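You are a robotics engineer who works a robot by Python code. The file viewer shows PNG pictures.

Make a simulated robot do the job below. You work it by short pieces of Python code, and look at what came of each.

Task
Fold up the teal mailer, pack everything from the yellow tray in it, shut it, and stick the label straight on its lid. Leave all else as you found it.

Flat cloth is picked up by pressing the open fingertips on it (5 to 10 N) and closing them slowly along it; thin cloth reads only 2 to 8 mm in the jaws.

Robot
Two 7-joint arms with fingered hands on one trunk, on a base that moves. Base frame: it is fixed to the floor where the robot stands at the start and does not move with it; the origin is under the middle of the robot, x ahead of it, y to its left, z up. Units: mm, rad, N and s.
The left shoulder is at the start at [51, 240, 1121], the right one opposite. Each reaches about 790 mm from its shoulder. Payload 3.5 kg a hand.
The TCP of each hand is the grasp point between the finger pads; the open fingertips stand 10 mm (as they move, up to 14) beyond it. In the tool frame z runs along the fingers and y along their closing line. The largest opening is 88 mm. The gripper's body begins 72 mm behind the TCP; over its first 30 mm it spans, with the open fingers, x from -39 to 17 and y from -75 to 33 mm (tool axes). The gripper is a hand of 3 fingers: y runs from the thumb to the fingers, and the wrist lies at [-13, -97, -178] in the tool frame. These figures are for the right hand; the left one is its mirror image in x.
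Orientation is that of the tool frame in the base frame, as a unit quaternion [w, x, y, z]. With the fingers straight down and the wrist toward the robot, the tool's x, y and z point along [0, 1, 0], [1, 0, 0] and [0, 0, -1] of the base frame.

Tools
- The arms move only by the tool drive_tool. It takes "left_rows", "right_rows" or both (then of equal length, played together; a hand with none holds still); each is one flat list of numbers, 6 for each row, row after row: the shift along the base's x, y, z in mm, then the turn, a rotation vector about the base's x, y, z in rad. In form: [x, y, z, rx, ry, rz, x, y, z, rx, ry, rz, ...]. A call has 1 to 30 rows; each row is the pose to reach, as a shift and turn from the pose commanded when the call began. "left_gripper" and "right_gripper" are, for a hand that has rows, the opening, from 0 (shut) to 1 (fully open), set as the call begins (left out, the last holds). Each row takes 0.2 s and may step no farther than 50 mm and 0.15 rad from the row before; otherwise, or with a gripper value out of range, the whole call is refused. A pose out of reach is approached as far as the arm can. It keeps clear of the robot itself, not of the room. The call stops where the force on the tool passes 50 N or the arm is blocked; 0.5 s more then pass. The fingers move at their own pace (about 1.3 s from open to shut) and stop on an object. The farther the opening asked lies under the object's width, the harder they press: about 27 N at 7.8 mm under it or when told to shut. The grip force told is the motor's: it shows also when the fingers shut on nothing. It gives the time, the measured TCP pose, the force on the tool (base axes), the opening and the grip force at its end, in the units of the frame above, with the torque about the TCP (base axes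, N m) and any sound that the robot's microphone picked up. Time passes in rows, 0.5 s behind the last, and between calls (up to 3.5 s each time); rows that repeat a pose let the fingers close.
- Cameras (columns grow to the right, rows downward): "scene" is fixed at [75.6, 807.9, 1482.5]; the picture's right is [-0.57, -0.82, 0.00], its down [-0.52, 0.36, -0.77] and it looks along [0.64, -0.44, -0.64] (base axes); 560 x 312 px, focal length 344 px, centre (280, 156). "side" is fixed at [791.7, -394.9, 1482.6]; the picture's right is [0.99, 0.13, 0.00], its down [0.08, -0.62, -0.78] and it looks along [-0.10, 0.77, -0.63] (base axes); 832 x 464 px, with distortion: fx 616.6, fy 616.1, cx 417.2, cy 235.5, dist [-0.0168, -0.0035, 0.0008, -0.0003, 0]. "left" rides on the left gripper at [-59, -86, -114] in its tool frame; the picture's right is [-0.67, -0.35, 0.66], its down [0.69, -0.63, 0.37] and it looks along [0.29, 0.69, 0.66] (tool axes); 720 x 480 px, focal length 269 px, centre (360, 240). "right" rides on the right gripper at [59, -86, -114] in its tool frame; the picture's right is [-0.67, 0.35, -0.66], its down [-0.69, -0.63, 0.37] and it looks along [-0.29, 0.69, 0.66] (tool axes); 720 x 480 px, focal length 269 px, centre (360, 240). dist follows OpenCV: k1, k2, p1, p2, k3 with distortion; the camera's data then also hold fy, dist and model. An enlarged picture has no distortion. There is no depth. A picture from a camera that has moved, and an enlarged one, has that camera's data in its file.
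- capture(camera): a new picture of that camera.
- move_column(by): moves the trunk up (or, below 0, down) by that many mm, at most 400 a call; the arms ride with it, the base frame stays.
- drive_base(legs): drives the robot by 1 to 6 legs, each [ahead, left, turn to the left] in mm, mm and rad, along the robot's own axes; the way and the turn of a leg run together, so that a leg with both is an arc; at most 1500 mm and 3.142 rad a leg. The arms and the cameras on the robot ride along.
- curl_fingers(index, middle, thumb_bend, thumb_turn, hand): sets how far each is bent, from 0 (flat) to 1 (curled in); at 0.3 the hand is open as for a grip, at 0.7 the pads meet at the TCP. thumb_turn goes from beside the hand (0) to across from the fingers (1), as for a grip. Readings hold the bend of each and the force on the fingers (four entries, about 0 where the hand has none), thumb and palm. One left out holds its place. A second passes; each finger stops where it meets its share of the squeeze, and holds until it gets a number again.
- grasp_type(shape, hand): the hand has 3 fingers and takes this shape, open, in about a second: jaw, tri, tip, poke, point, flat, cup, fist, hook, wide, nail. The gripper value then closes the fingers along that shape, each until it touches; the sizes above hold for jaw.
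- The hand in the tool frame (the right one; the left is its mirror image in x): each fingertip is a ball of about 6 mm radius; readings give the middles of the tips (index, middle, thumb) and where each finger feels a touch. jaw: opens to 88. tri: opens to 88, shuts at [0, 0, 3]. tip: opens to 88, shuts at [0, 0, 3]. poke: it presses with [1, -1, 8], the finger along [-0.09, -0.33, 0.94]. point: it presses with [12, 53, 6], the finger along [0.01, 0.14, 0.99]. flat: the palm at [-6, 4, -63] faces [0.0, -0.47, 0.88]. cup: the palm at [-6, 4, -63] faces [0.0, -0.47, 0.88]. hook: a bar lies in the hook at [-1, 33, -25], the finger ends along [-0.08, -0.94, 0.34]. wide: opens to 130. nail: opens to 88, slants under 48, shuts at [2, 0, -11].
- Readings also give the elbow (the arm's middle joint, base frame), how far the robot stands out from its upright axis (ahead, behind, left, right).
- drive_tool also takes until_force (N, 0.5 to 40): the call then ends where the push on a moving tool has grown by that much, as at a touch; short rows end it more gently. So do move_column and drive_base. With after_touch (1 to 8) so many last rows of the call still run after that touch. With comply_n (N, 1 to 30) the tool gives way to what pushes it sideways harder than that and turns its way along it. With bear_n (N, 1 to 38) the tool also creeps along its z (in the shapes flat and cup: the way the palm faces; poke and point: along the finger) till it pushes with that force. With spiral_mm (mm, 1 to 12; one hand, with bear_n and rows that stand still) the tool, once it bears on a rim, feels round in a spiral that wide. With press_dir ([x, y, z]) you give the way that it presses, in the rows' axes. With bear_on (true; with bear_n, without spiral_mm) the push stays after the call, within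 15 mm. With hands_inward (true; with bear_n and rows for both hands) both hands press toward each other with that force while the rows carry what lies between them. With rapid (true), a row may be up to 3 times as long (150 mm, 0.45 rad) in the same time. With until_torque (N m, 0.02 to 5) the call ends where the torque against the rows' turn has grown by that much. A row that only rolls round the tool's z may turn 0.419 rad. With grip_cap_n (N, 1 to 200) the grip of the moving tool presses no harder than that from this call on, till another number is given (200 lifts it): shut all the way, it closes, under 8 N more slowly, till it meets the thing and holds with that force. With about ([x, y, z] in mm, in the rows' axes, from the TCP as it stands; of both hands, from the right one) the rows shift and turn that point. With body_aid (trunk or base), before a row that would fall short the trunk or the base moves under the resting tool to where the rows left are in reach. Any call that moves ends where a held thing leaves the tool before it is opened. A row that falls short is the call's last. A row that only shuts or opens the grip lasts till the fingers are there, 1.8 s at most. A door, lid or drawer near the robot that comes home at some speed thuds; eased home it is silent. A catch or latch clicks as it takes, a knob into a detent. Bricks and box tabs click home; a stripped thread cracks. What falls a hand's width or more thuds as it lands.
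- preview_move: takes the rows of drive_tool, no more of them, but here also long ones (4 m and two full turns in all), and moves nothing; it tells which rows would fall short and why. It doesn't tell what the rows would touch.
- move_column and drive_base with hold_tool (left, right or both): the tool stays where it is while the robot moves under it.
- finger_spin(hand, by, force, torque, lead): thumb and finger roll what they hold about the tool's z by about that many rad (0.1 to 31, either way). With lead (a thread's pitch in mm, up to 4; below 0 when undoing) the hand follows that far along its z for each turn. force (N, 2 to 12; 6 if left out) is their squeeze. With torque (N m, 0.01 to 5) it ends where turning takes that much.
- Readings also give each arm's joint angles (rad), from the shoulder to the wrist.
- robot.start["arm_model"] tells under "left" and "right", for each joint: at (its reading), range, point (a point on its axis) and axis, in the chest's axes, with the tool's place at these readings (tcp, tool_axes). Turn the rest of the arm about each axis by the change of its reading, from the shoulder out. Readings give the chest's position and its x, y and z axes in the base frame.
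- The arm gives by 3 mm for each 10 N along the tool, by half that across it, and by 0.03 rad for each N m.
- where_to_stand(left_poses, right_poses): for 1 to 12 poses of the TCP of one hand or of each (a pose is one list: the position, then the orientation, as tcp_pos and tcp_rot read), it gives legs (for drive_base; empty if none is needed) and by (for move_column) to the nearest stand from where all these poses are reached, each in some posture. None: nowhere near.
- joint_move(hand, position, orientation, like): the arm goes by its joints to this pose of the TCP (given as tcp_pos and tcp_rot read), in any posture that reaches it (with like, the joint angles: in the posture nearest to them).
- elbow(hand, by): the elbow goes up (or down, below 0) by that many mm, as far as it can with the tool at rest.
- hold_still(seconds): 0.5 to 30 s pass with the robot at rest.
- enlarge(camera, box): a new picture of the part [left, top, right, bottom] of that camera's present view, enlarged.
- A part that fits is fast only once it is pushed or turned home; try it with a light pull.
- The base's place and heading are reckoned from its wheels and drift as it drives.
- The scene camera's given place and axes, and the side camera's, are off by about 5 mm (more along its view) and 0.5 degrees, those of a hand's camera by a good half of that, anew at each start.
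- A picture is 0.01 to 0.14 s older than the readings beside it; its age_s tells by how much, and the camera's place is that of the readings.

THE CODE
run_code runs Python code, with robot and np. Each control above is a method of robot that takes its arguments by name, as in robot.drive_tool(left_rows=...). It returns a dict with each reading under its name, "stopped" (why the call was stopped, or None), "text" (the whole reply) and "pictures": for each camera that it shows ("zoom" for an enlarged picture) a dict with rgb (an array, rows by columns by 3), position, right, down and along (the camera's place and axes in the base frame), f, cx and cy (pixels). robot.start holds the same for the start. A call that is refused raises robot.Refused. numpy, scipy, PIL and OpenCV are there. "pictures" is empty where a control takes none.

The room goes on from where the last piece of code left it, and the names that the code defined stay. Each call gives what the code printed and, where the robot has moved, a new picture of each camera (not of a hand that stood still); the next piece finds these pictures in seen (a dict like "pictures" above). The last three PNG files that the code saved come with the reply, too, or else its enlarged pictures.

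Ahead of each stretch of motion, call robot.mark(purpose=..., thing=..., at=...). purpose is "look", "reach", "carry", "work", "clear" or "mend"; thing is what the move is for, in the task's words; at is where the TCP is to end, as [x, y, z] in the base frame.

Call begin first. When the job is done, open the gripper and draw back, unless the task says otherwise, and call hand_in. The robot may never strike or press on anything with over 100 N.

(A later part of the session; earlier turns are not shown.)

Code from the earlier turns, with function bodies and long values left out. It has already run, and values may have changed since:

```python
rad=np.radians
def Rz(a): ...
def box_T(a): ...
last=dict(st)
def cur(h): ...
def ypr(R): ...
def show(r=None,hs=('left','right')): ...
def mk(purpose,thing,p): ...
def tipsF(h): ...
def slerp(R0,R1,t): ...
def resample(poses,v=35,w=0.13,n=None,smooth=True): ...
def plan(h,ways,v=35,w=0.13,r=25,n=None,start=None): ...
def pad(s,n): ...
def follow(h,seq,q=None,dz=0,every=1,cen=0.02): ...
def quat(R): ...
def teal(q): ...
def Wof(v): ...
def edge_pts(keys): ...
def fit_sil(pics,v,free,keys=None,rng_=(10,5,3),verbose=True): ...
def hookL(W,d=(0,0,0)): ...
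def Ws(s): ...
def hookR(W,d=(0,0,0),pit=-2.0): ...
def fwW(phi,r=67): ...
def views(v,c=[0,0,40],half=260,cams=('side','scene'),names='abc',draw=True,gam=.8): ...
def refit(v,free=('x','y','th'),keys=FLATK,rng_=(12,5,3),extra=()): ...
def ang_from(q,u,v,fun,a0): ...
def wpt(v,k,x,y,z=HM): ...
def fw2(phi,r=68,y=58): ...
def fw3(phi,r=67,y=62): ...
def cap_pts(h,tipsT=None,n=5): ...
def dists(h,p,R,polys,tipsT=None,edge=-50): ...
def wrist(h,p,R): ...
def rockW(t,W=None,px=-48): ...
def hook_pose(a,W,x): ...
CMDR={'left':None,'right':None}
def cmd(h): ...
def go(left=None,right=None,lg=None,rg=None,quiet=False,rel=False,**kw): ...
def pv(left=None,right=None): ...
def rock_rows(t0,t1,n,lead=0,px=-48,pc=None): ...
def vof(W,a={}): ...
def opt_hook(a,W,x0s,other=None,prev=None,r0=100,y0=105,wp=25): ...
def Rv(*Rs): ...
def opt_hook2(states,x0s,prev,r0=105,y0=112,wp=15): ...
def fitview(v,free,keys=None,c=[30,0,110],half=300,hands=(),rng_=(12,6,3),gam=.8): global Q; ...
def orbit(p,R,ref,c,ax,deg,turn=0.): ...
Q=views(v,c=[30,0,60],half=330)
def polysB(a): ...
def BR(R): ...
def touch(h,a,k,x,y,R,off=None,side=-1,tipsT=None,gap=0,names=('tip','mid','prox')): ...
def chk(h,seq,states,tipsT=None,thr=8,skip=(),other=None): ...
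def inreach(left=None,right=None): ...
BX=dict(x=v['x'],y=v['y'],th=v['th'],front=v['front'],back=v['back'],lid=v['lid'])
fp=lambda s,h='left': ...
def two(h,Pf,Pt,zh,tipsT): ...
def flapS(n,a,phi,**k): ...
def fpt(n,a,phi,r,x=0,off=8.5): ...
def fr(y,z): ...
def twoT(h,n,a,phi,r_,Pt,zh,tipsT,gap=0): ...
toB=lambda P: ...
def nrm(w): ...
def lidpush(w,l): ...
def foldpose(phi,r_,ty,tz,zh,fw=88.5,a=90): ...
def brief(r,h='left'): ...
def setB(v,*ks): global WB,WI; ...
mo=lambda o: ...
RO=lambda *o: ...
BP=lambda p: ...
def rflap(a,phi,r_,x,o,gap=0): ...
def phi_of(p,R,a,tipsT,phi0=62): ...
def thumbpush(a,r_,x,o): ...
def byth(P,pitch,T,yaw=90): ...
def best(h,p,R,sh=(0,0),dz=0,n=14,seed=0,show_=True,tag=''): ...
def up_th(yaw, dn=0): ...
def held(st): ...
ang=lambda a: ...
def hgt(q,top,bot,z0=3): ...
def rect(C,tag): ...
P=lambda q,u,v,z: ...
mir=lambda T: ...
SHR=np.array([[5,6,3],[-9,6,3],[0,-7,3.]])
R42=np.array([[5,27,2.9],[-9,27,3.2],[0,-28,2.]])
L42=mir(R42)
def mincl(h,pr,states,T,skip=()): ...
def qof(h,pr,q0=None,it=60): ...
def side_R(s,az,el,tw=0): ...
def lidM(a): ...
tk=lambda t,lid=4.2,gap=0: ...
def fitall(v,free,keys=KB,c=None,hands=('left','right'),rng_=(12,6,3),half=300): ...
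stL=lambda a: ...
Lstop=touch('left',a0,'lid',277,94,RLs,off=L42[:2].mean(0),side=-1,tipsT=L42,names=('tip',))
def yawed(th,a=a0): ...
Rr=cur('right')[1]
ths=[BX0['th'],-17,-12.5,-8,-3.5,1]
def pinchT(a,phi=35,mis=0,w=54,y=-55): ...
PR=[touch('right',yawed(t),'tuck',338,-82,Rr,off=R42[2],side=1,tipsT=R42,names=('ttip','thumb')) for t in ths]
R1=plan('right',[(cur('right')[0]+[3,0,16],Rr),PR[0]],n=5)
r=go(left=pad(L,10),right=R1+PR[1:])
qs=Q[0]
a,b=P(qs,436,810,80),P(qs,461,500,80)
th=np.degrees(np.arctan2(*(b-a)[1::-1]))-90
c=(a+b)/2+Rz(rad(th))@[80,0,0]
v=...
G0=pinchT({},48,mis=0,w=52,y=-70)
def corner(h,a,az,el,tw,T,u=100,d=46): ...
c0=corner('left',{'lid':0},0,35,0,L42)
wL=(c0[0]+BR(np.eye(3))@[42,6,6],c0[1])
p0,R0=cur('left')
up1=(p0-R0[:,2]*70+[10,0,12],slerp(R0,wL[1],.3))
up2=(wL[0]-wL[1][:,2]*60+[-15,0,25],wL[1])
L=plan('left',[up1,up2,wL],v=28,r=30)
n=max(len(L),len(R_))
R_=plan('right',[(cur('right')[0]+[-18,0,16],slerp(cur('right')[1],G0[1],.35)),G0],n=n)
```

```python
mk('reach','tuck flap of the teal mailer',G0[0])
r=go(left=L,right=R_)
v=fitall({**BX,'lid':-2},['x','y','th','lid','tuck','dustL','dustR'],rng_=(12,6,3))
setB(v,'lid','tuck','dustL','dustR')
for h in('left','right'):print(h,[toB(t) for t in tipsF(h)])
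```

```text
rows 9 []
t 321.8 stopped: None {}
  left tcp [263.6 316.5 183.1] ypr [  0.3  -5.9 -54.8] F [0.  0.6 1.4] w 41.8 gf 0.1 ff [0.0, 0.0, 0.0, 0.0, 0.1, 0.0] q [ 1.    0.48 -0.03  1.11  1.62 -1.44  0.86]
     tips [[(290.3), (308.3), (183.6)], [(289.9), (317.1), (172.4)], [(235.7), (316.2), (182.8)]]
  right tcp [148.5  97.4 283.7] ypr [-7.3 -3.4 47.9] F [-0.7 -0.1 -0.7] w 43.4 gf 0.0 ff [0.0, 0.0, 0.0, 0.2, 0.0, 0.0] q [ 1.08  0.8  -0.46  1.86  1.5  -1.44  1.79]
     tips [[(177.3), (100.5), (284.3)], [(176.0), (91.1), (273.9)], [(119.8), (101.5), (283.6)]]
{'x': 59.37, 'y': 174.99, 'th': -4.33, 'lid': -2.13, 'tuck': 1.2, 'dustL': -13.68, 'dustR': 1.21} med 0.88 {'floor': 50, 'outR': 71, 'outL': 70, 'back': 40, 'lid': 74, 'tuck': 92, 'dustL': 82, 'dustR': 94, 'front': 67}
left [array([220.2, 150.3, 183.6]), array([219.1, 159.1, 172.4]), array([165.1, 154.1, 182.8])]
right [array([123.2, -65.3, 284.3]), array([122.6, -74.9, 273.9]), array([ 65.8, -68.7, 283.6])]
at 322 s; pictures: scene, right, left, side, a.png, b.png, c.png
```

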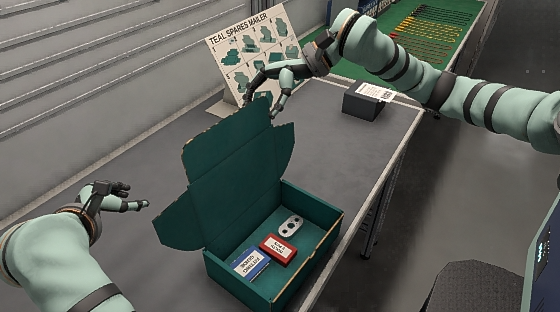

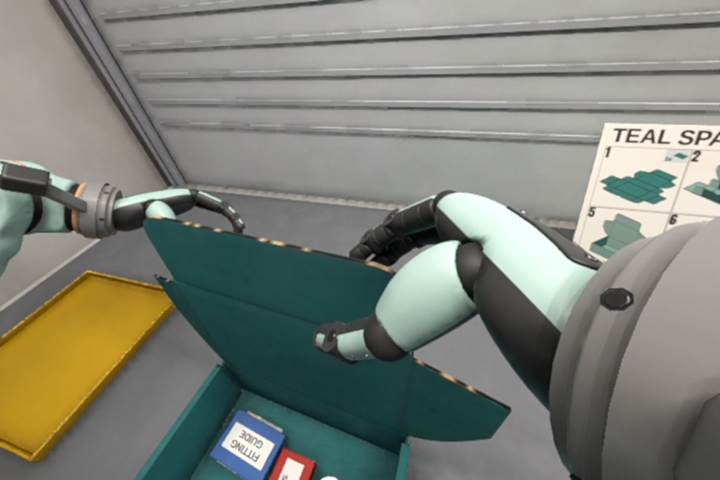

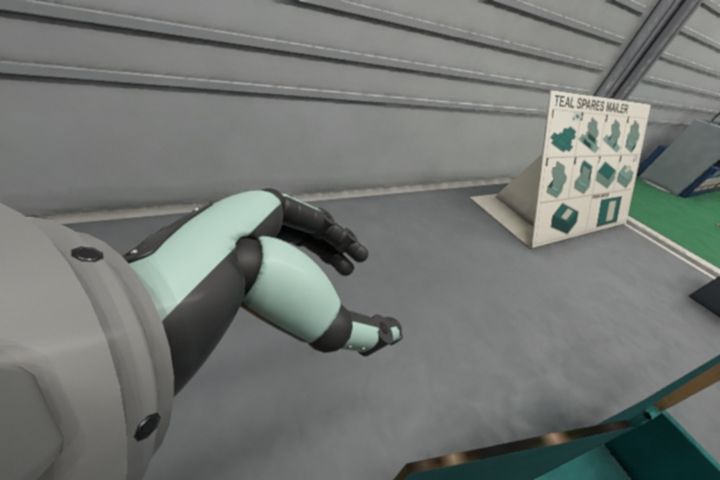

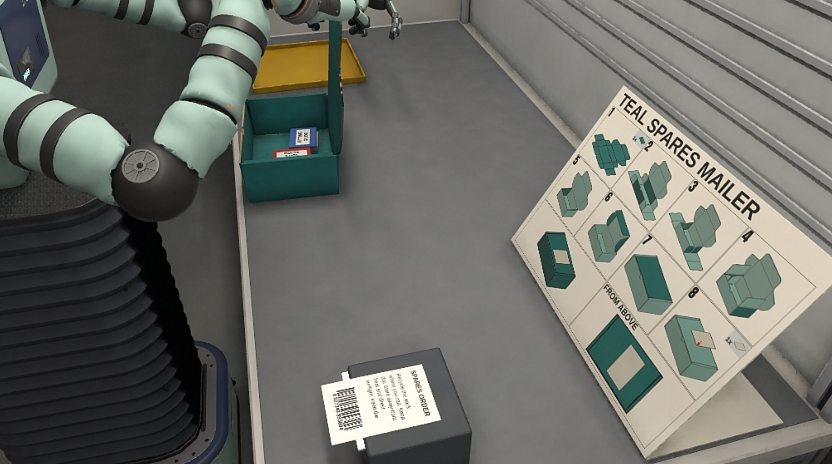

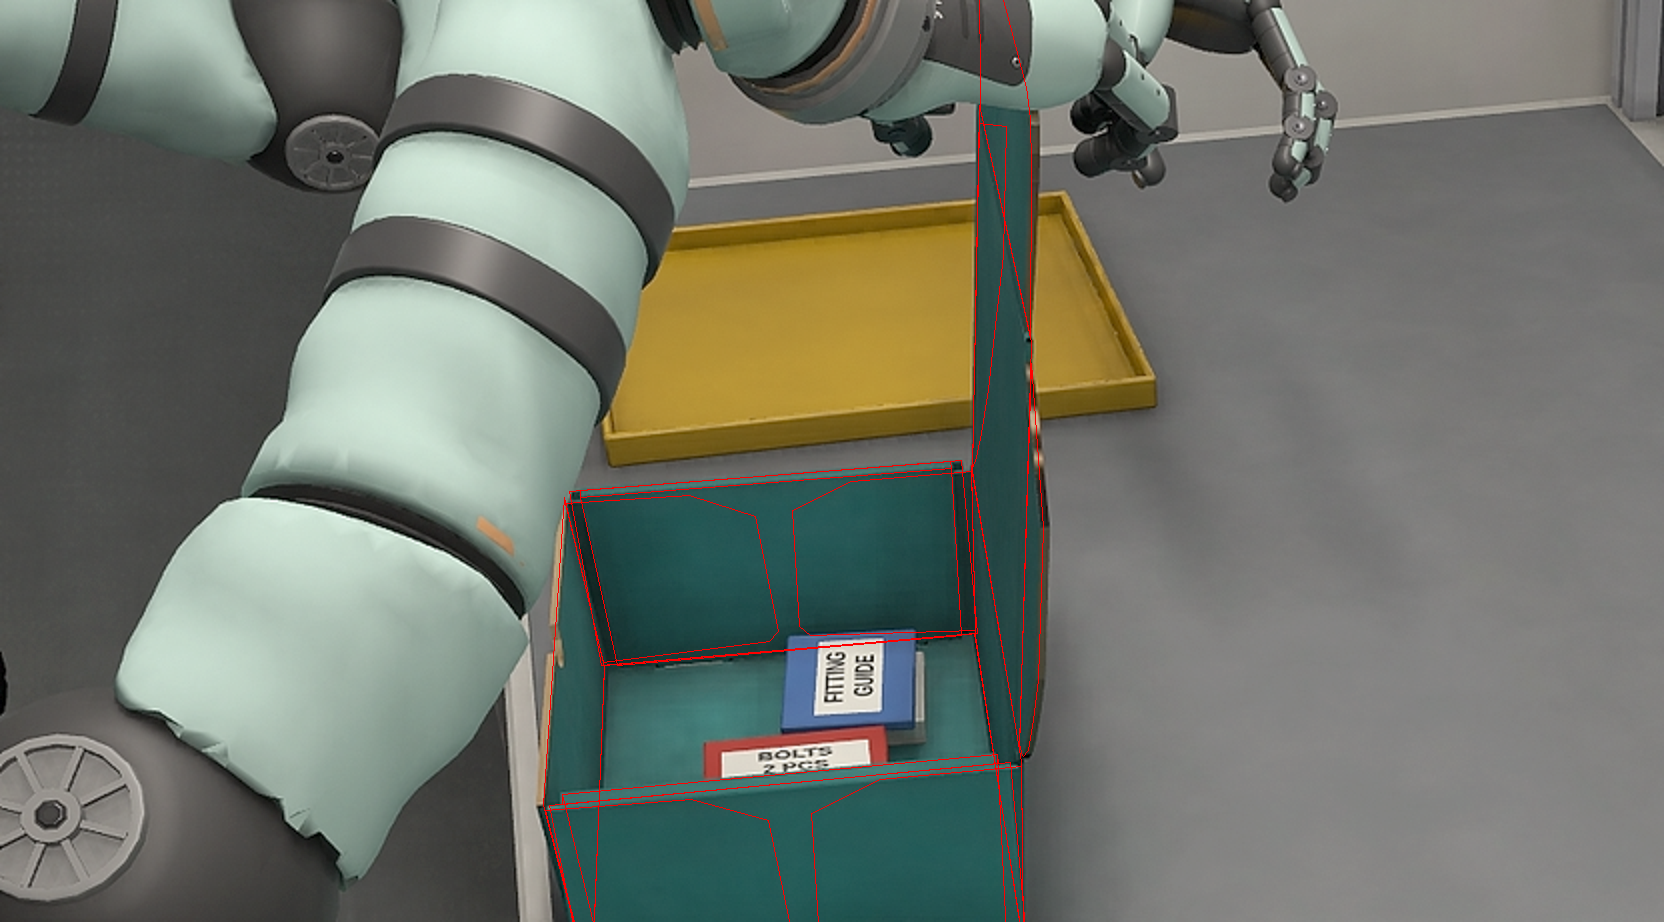

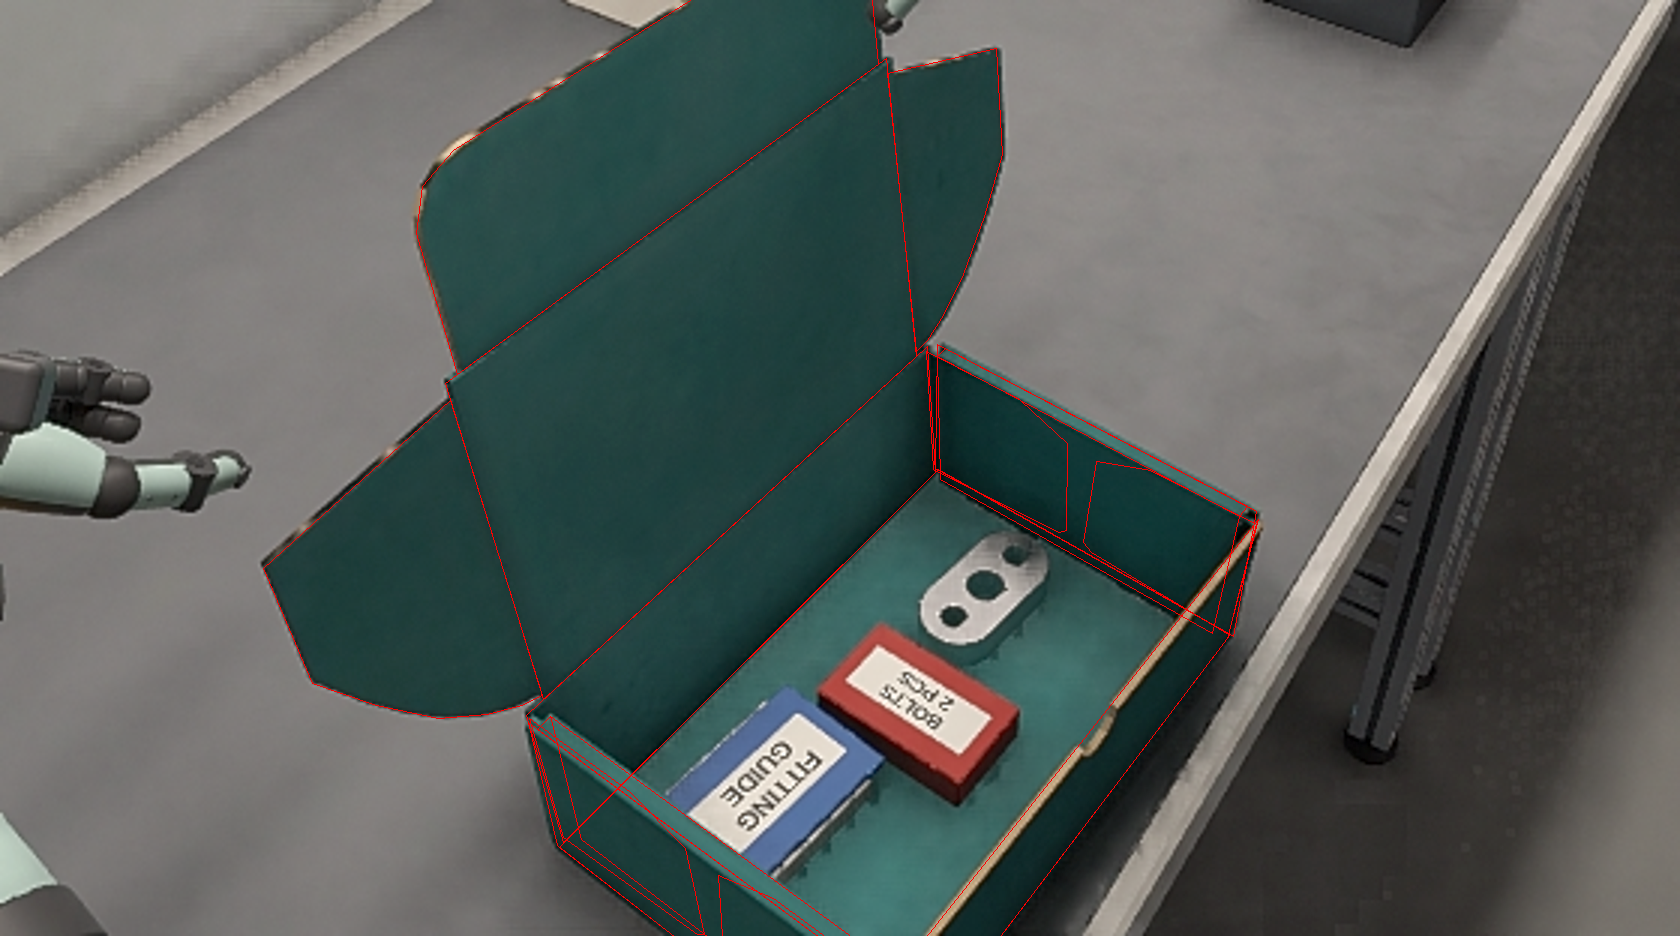

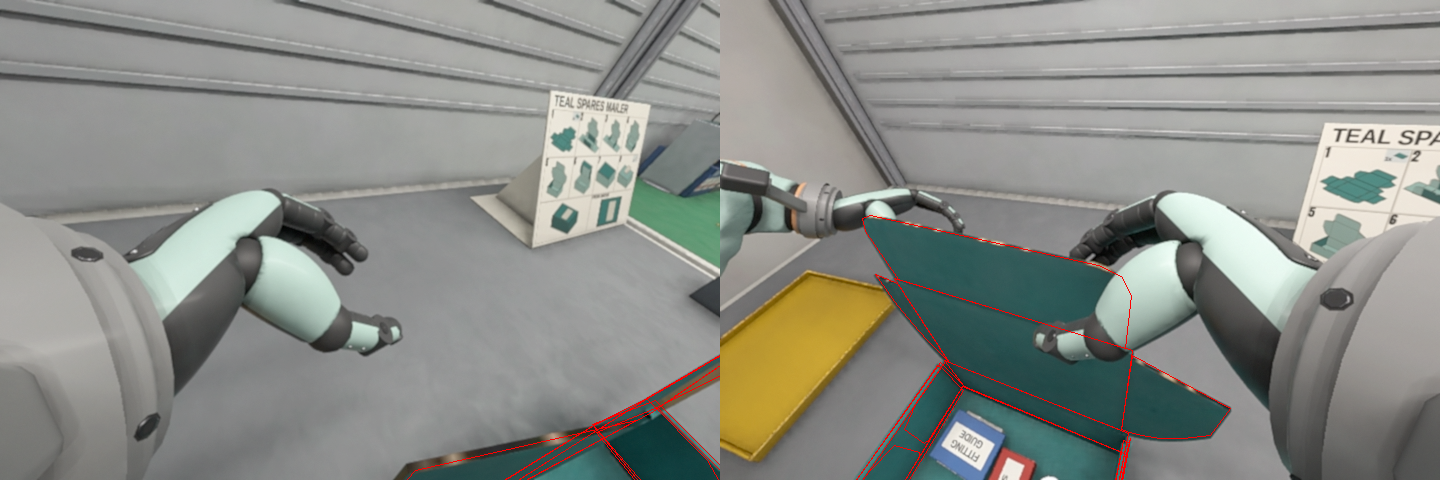

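```python
G0=pinchT({},48,mis=0,w=50,y=-70)
r=go(right=[G0]*7,rg=0,grip_cap_n=14,quiet=True,rel=True);CMDR['right']=G0[1];show(r,('right',));brief(r,'right')
Mt=np.linalg.inv(Wof(BX)@box_T(BX)['tuck']);p,R=cur('right');g=(Mt@np.r_[p+R@[0,0,2.5],1])[:3];print(g)
wg,yg=g[0]-305,g[1]
KEY=[(1,-2,0),(7,3,-5),(16,4,-4),(28,2,0),(45,-2,7),(70,-8,14),(100,-13,20)]
def fp(t):
    l=np.interp(t,[k[0] for k in KEY],[k[1] for k in KEY]);m=np.interp(t,[k[0] for k in KEY],[k[2] for k in KEY])
    return pinchT({'tuck':t,'lid':l},48,mis=m,w=wg,y=yg),{'tuck':t,'lid':l}
print([ypr(fp(t)[0][1]) for t in(1,45,100)],ypr(pinchT({'tuck':100,'lid':-13},48,mis=0)[1]))
R_=resample([cur('right')]+[fp(t)[0] for t in np.linspace(3,48,16)],20,.11)
if last['right_gripper_force']>8 and inreach(right=R_):
    mk('work','tuck flap of the teal mailer',fp(100)[0][0]);r=go(right=R_);brief(r,'right')
    v=fitall({**BX,**fp(48)[1]},['x','y','th','lid','tuck'],rng_=(15,8,4,3))
```

```text
rows 7 ['left_mean force: [-0.11, 0.12, -0.2]', 'right_mean force: [0.08, -0.19, -0.01]', 'right_touch: [[6.2, -3.5, 2.9], -, [-0.1, -6.4, 2.2]]']
t 323.7 stopped: None {}
  right tcp [155.6  97.5 279.1] ypr [-9.3 -6.6 47.8] F [-1.  -0.5  0.1] w 0.0 gf 13.0 ff [2.4, 0.0, 0.0, 0.0, 2.4, 0.1] q [ 1.09  0.8  -0.46  1.8   1.54 -1.44  1.76]
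     tips [[(158.8), (104.3), (281.8)], [(158.0), (93.2), (269.8)], [(144.8), (100.5), (278.1)]]
['right_mean force: [0.08, -0.19, -0.01]', 'right_ft_torque: [0.01, 0.03, 0.02]', 'right_bend: [0.7, 0.7, 0.68, 1.0]', 'right_fingertips: [[6.9, 2.4, 3.3], [-9.4, 3.4, 3.0], [0.1, -10.9, 2.8]]', 'right_touch: [[6.2, -3.5, 2.9], -, [-0.1, -6.4, 2.2]]']
[354.142  -68.1485   0.9293]
[array([-9.5, -7. , 47.8]), array([26.4, 43.4, 38.9]), array([40.4, 71.4, 19.5])] [43.5 85.5  5. ]
preview 7 ['every row is in reach']
rows 7 ['right_touch: [[6.3, 3.2, -11.6], [-7.9, -2.3, 0.8], [4.2, -2.3, 2.2]]']
t 325.6 stopped: None {}
  left tcp [260.2 314.8 183.3] ypr [ -0.2  -5.5 -54.7] F [ 1.   0.5 -0.5] w 41.8 gf 0.1 ff [0.0, 0.0, 0.1, 0.0, 0.0, 0.0] q [ 1.    0.47 -0.03  1.09  1.62 -1.44  0.85]
     tips [[(286.9), (306.4), (183.9)], [(286.6), (315.2), (172.7)], [(232.3), (314.5), (182.9)]]
  right tcp [117.   97.9 272.8] ypr [27.6 45.2 38.2] F [-3.3 -3.1 17.2] w 0.0 gf 14.3 ff [17.2, 2.7, 0.1, 0.1, 16.9, 0.0] q [ 0.72  0.7  -0.38  2.18  0.74 -1.03  1.49]
     tips [[(120.5), (103.4), (275.3)], [(123.4), (92.7), (267.5)], [(110.6), (101.9), (271.3)]]
['right_ft_torque: [-0.07, 0.15, 0.12]', 'right_bend: [0.68, 0.72, 0.68, 0.99]', 'right_fingertips: [[4.1, 3.9, 4.0], [-9.2, 2.7, 1.9], [4.2, -6.4, 0.9]]', 'right_touch: [[6.3, 3.2, -11.6], [-7.9, -2.3, 0.8], [4.2, -2.3, 2.2]]']
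{'x': 59.65, 'y': 175.64, 'th': -4.3, 'lid': 6.19, 'tuck': 16.31} med 0.83 {'floor': 58, 'outR': 62, 'outL': 58, 'back': 79, 'lid': 71, 'tuck': 86, 'dustL': 77, 'dustR': 71, 'front': 71}
at 326 s; pictures: scene, right, side, a.png, b.png, c.png
```

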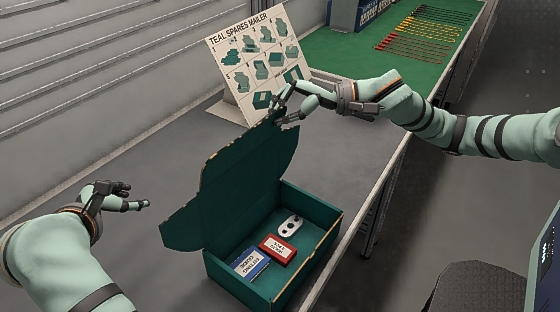

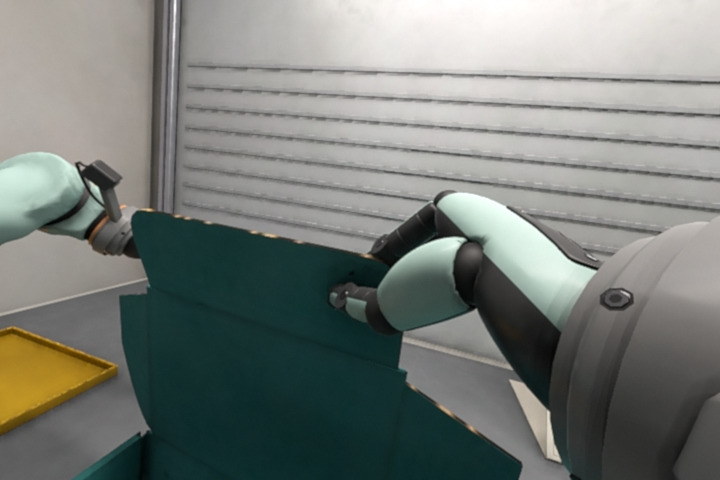

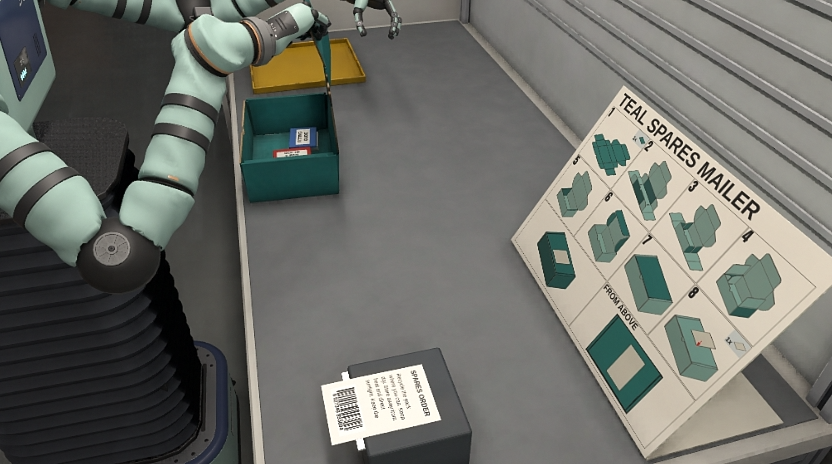

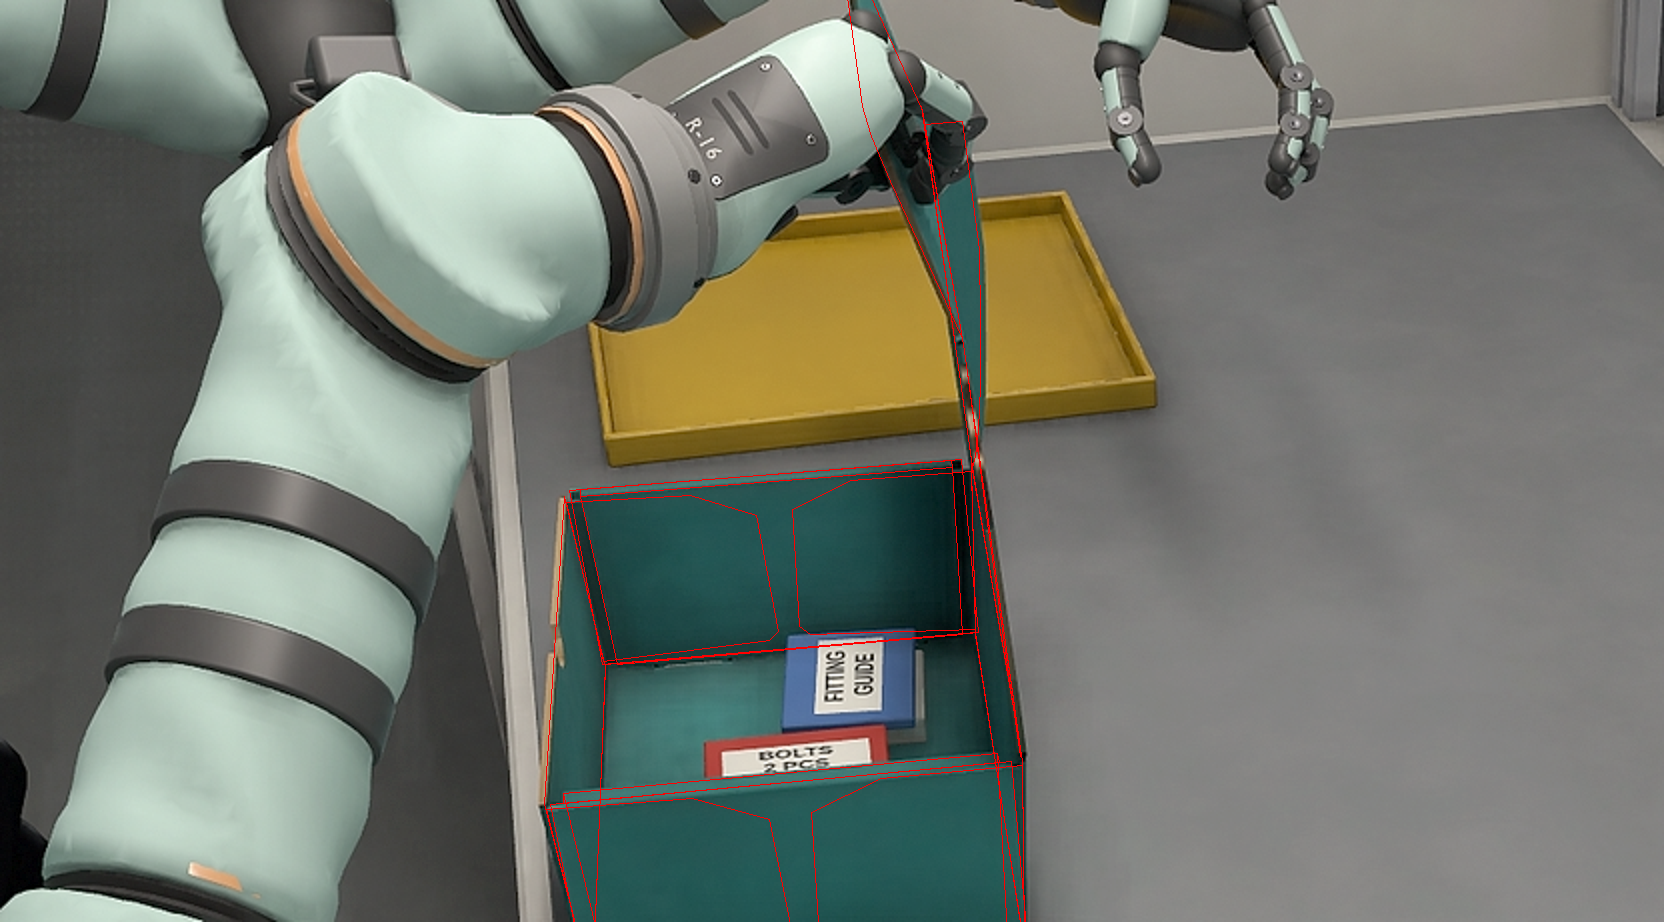

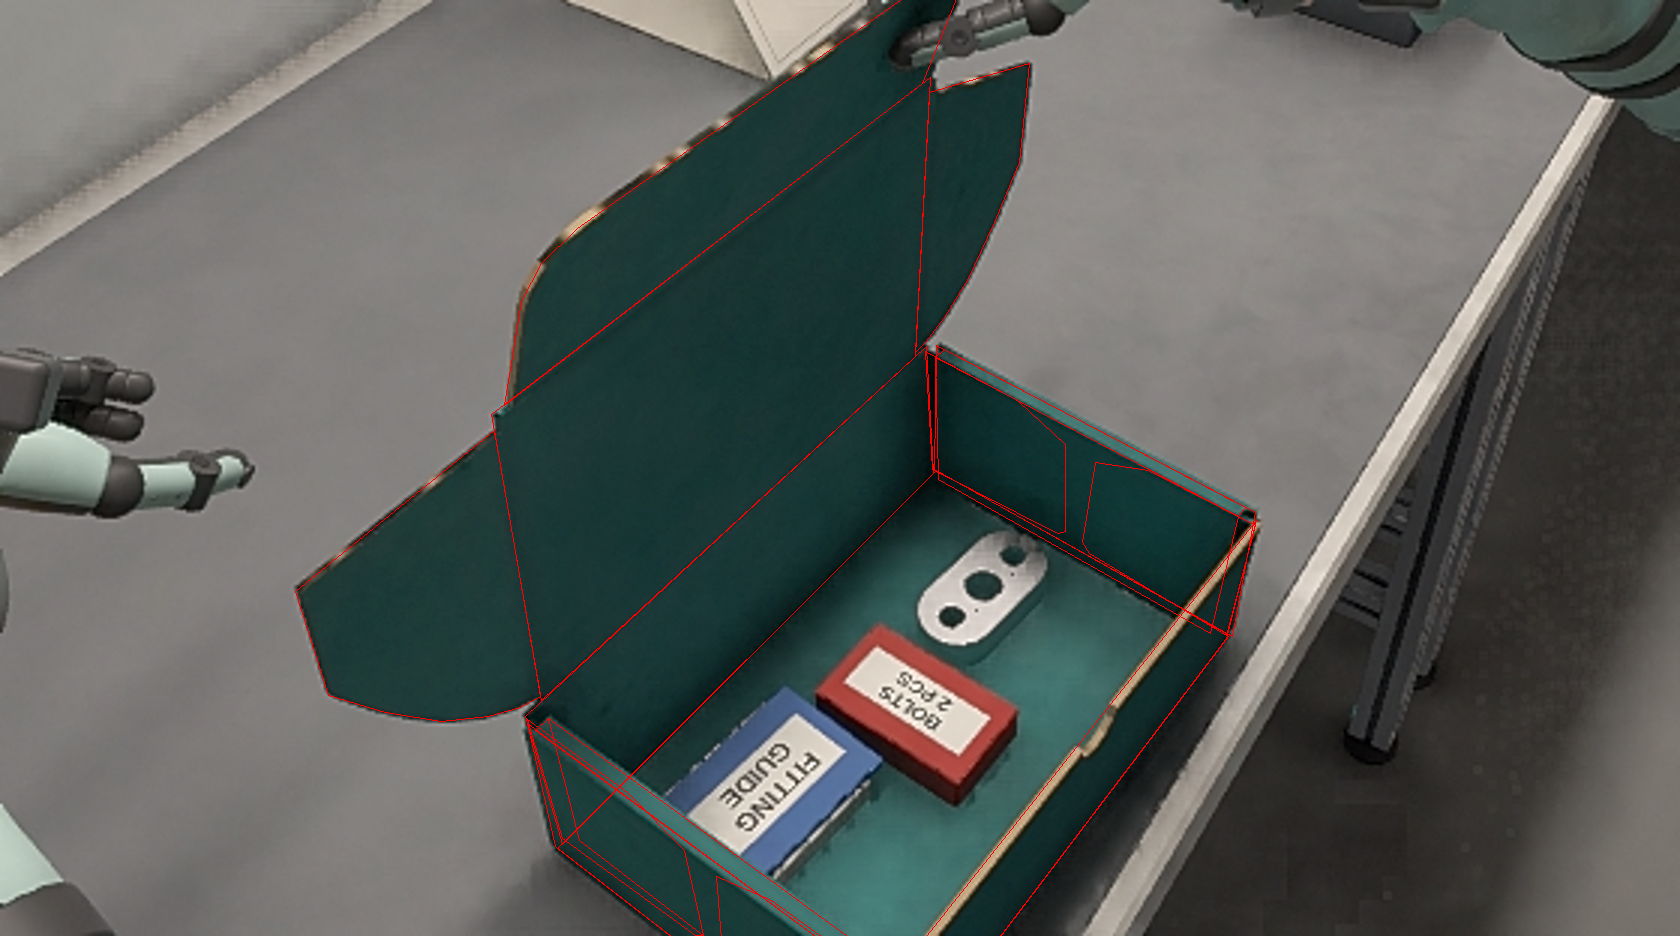

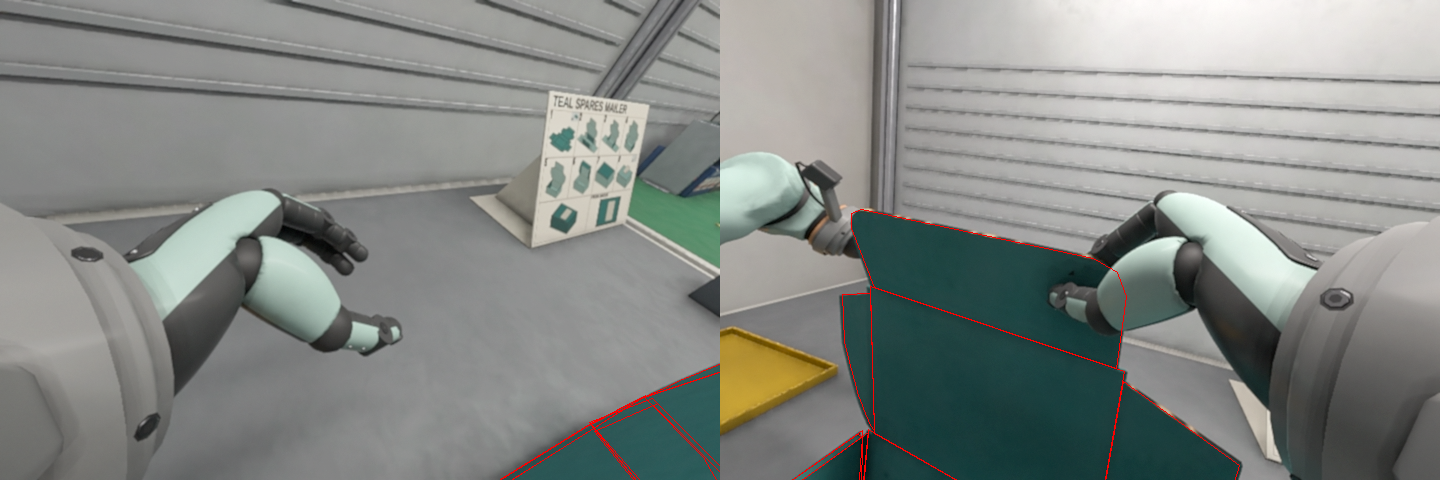

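```python
setB(v,'lid','tuck')
Mt=np.linalg.inv(Wof(BX)@box_T(BX)['tuck']);p,R=cur('right');g=(Mt@np.r_[p+R@[0,0,2.5],1])[:3];print(g,(cmd('right')[0]-p).round(1))
wg,yg=g[0]-305,g[1]
KEY=[(16,6.2,-17),(30,6,-8),(45,3,0),(70,-4,11),(102,-11,22)]
print(ypr(fp(16)[0][1]),ypr(R))
R_=resample([cur('right')]+[fp(t)[0] for t in np.linspace(24,62,12)],7,.1)
print([toB(a[0]) for a in R_])
if inreach(right=R_):
    r=go(right=R_);brief(r,'right')
    v=fitall({**BX,**fp(55)[1]},['x','y','th','lid','tuck'],rng_=(20,10,5,3))
```

```text
[348.7508 -71.3212  -1.3142] [ 1.8  2.9 -6.2]
[28.5 46.8 37.2] [27.6 45.2 38.2]
[array([ 57.8, -73.2, 270.6]), array([ 52.7, -73.2, 268. ]), array([ 51.9, -73.2, 262.9]), array([ 55. , -73.2, 258.2]), array([ 58.5, -73.2, 253.8])]
preview 5 ['every row is in reach']
rows 5 ['right_touch: [[4.1, 0.7, 3.3], [-9.5, 0.9, 2.7], [4.5, -2.1, 1.2]]']
t 327.2 stopped: None {}
  left tcp [260.7 316.3 183.8] ypr [  0.1  -5.8 -54.7] F [ 1.   0.7 -0.2] w 41.8 gf 0.1 ff [0.1, 0.0, 0.0, 0.0, 0.1, 0.1] q [ 1.    0.47 -0.03  1.09  1.62 -1.44  0.85]
     tips [[(287.4), (308.0), (184.3)], [(287.1), (316.7), (173.2)], [(232.9), (316.0), (183.5)]]
  right tcp [111.3  98.7 257.7] ypr [36.2 60.2 28.9] F [-0.9  1.5 10.2] w 0.0 gf 13.8 ff [12.2, 7.6, 0.1, 0.0, 12.1, 0.0] q [ 0.55  0.64 -0.39  2.19  0.38 -0.69  1.29]
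     tips [[(114.6), (104.8), (261.7)], [(120.6), (93.7), (255.5)], [(106.8), (102.1), (254.2)]]
['right_ft_torque: [0.03, -0.11, 0.03]', 'right_bend: [0.68, 0.7, 0.68, 1.0]', 'right_fingertips: [[4.5, 4.9, 4.4], [-9.4, 4.6, 2.6], [3.0, -5.7, 1.4]]', 'right_touch: [[4.1, 0.7, 3.3], [-9.5, 0.9, 2.7], [4.5, -2.1, 1.2]]']
{'x': 61.54, 'y': 176.01, 'th': -4.9, 'lid': -0.64, 'tuck': 57.76} med 0.86 {'floor': 44, 'outR': 69, 'outL': 56, 'back': 41, 'lid': 117, 'tuck': 127, 'dustL': 106, 'dustR': 73, 'front': 73}
at 327 s; pictures: scene, right, side, a.png, b.png, c.png
```

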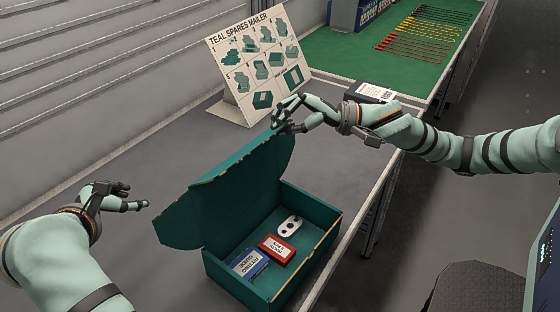

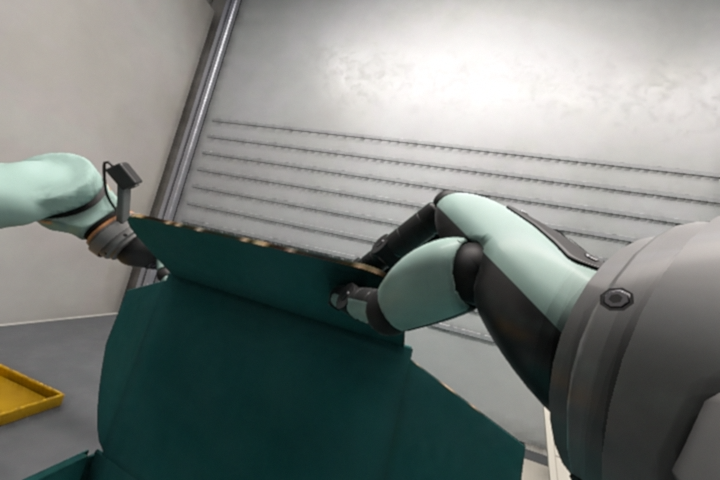

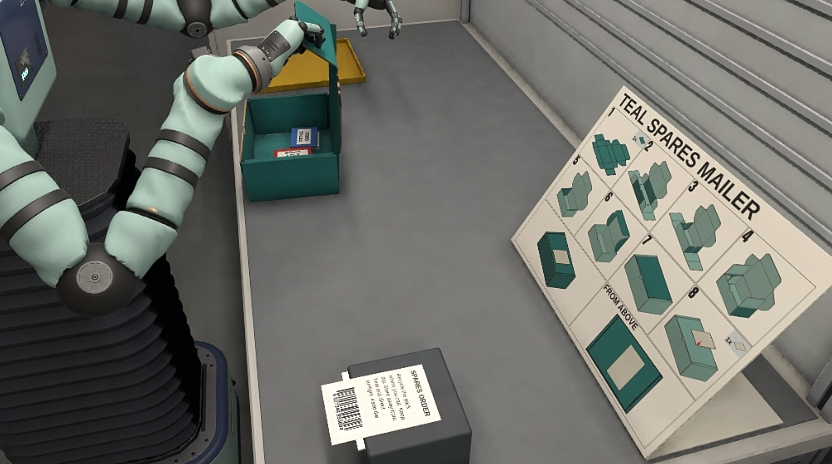

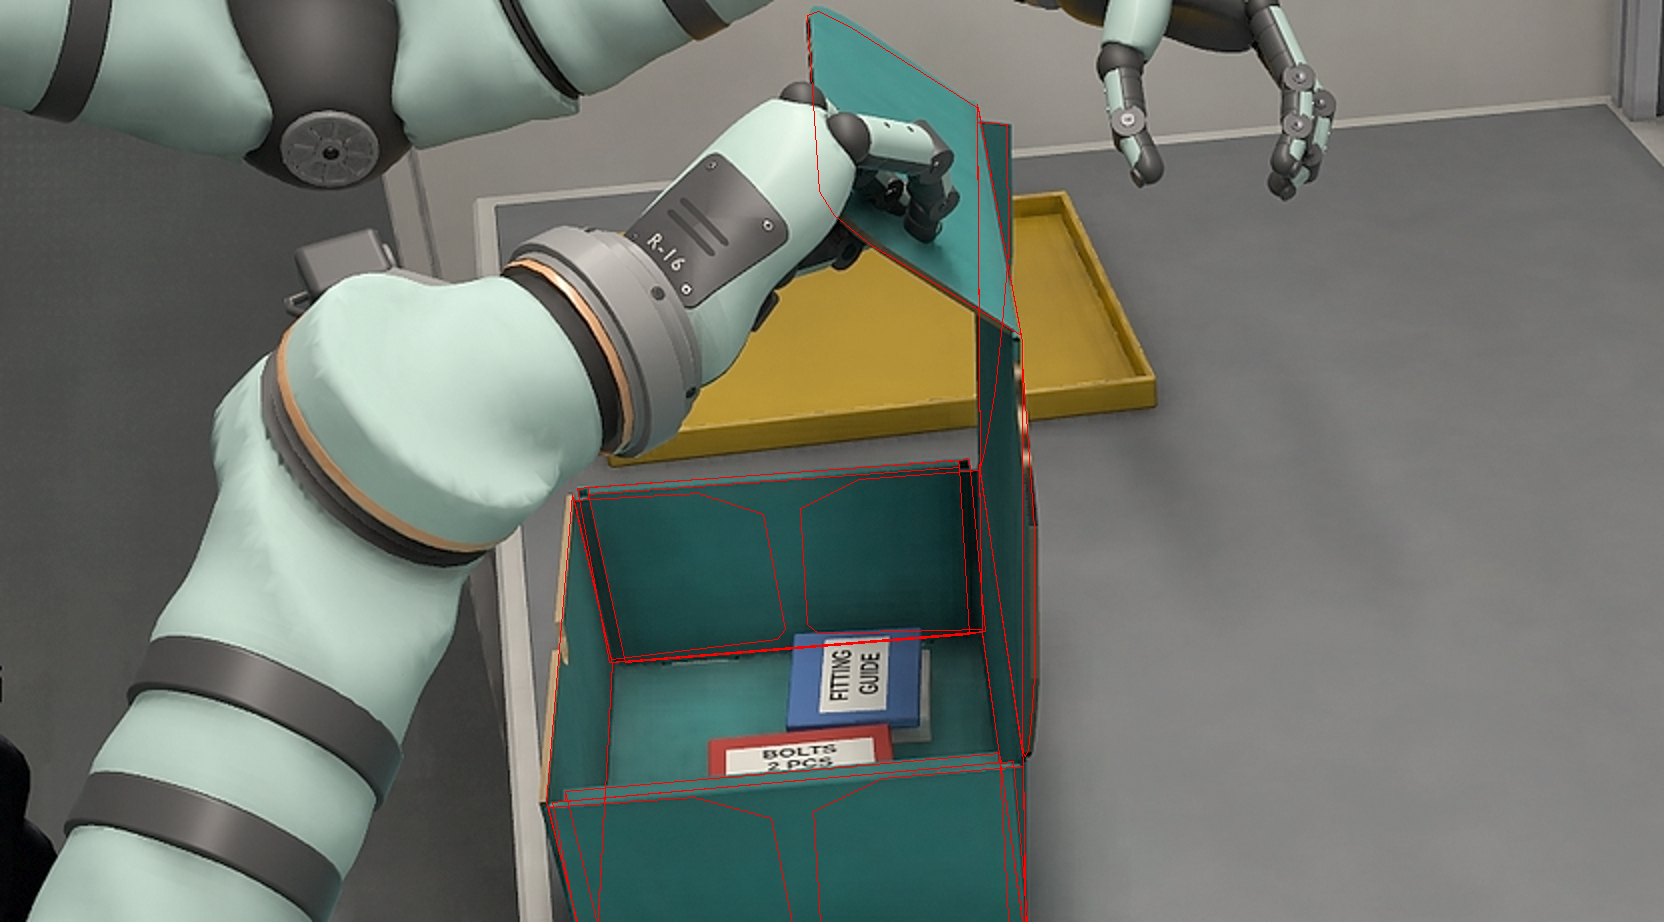

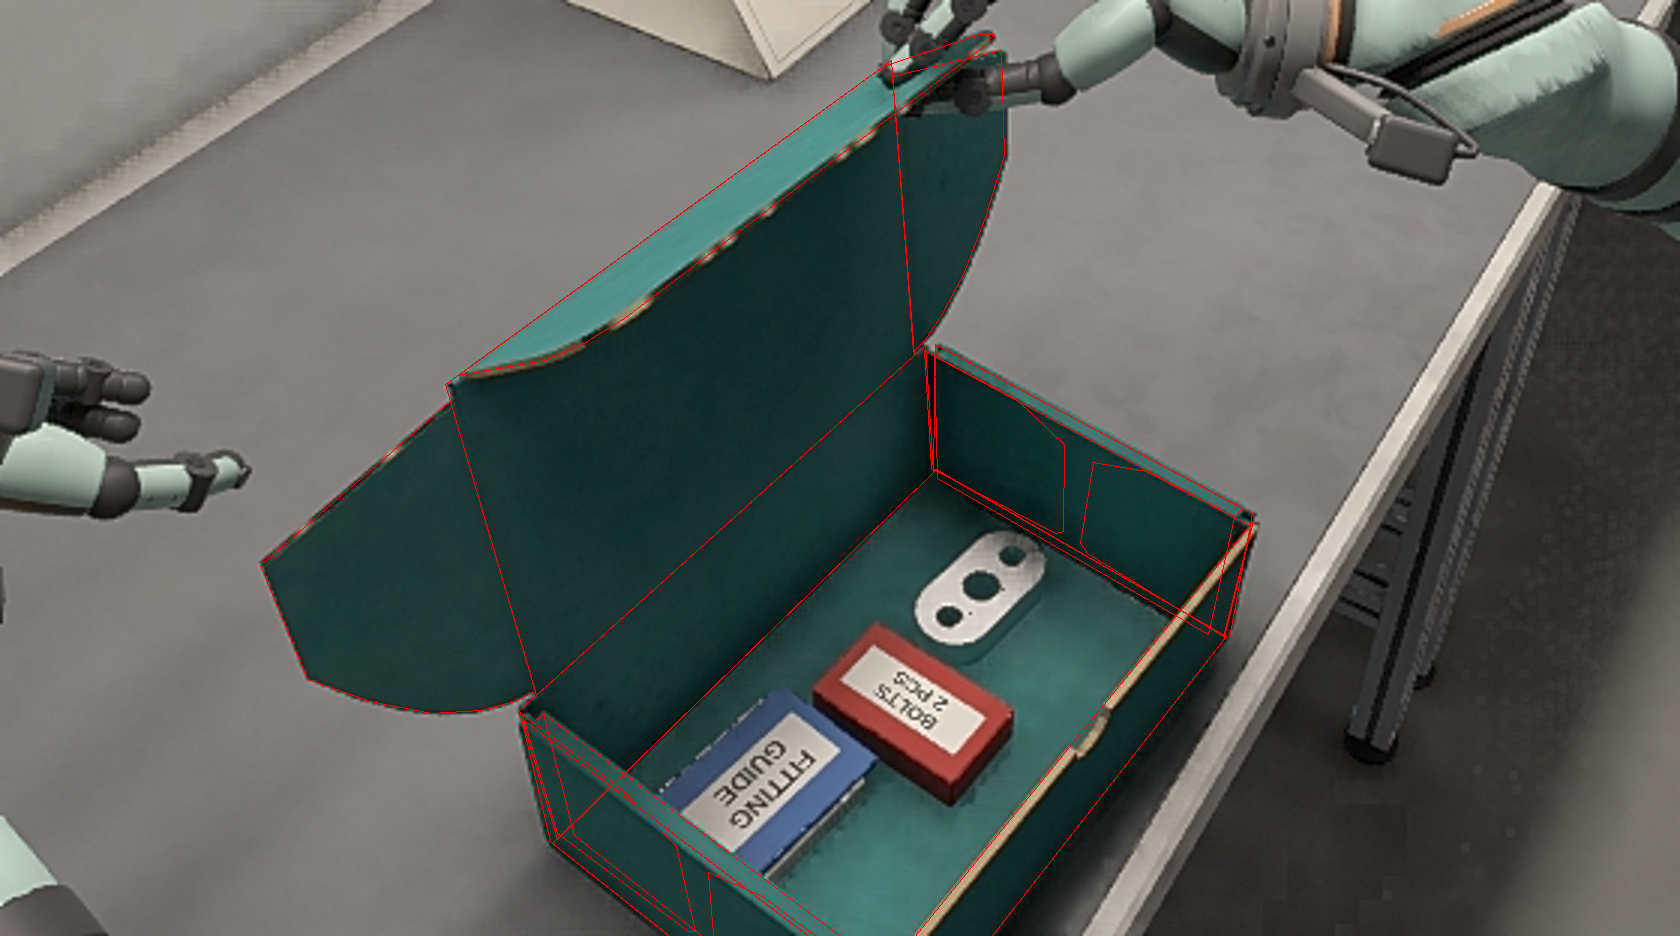

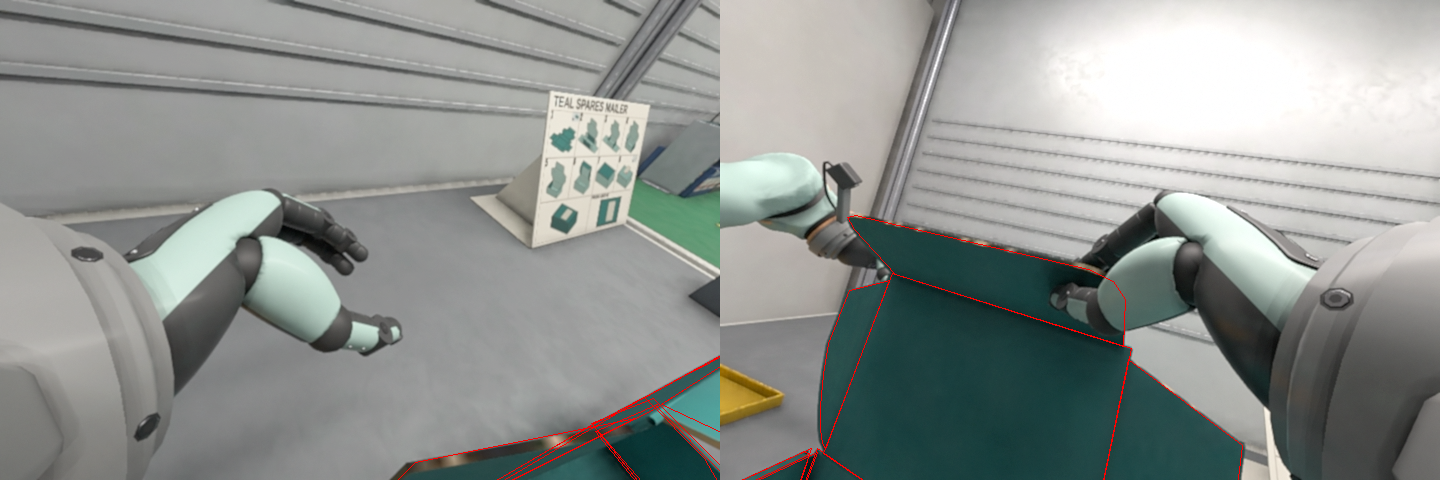

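```python
import inspect
setB(v,'lid','tuck')
Mt=Wof(BX)@box_T(BX)['tuck']
p,R=cur('right');loc=np.linalg.inv(Mt)@np.r_[p+R@[0,0,2.5],1];print(loc,loc[0]-305,wg,yg)
print(Mt[:3,:3].T@R)
print(fp(57.8)[0][0],ypr(fp(57.8)[0][1]),cur('right')[0],ypr(R))
for t in(58,70,80,90,102):
    pr,a=fp(t);print(t,pr[0].round(1),ypr(pr[1]),a)
print(last['right_force'] if 'right_force' in last else [k for k in last if 'force' in k])
v=fitall(v,['x','y','th','lid','tuck'],rng_=(4,2))
print(v)
```

```text
[350.4367 -70.9      0.528    1.    ] 45.43665758105624 43.75083729345732 -71.32117137121554
[[ 0.7501 -0.0689 -0.6577]
 [ 0.6598  0.0104  0.7514]
 [-0.0449 -0.9976  0.0532]]
[111.9026  98.2449 255.9543] [34.6 58.8 29.9] [111.2947  98.6991 257.6721] [36.2 60.2 28.9]
58 [112.   98.2 255.9] [34.6 58.9 29.9] {'tuck': 58, 'lid': np.float64(-0.6400000000000006)}
70 [117.2  97.8 249.3] [36.  61.8 27.7] {'tuck': 70, 'lid': np.float64(-4.0)}
80 [120.3  97.5 242.8] [37.6 65.4 24.8] {'tuck': 80, 'lid': np.float64(-6.1875)}
90 [124.2  97.2 235.9] [39.  68.9 21.8] {'tuck': 90, 'lid': np.float64(-8.375)}
102 [129.9  96.7 227.1] [40.4 72.9 18.1] {'tuck': 102, 'lid': np.float64(-11.0)}
['left_wrist_force', 'left_gripper_force', 'left_finger forces', 'right_wrist_force', 'right_gripper_force', 'right_finger forces', 'left_mean force', 'right_mean force']
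{'x': 61.48, 'y': 176.02, 'th': -4.92, 'lid': -0.56, 'tuck': 57.59} med 0.78 {'floor': 42, 'outR': 61, 'outL': 56, 'back': 41, 'lid': 98, 'tuck': 122, 'dustL': 105, 'dustR': 72, 'front': 66}
{'x': 61.48, 'y': 176.02, 'th': -4.92, 'front': 87.5, 'back': 86.3, 'lid': -0.56, 'dustL': -13.68, 'eBL': 90, 'eFL': 90, 'outL': 90, 'brL': 90.0, 'inL': 90.0, 'eBR': 90, 'eFR': 90, 'outR': 90, 'brR': 90, 'inR': 90, 'dustR': 1.21, 'tuck': 57.59}
at 327 s; pictures: a.png, b.png, c.png
```

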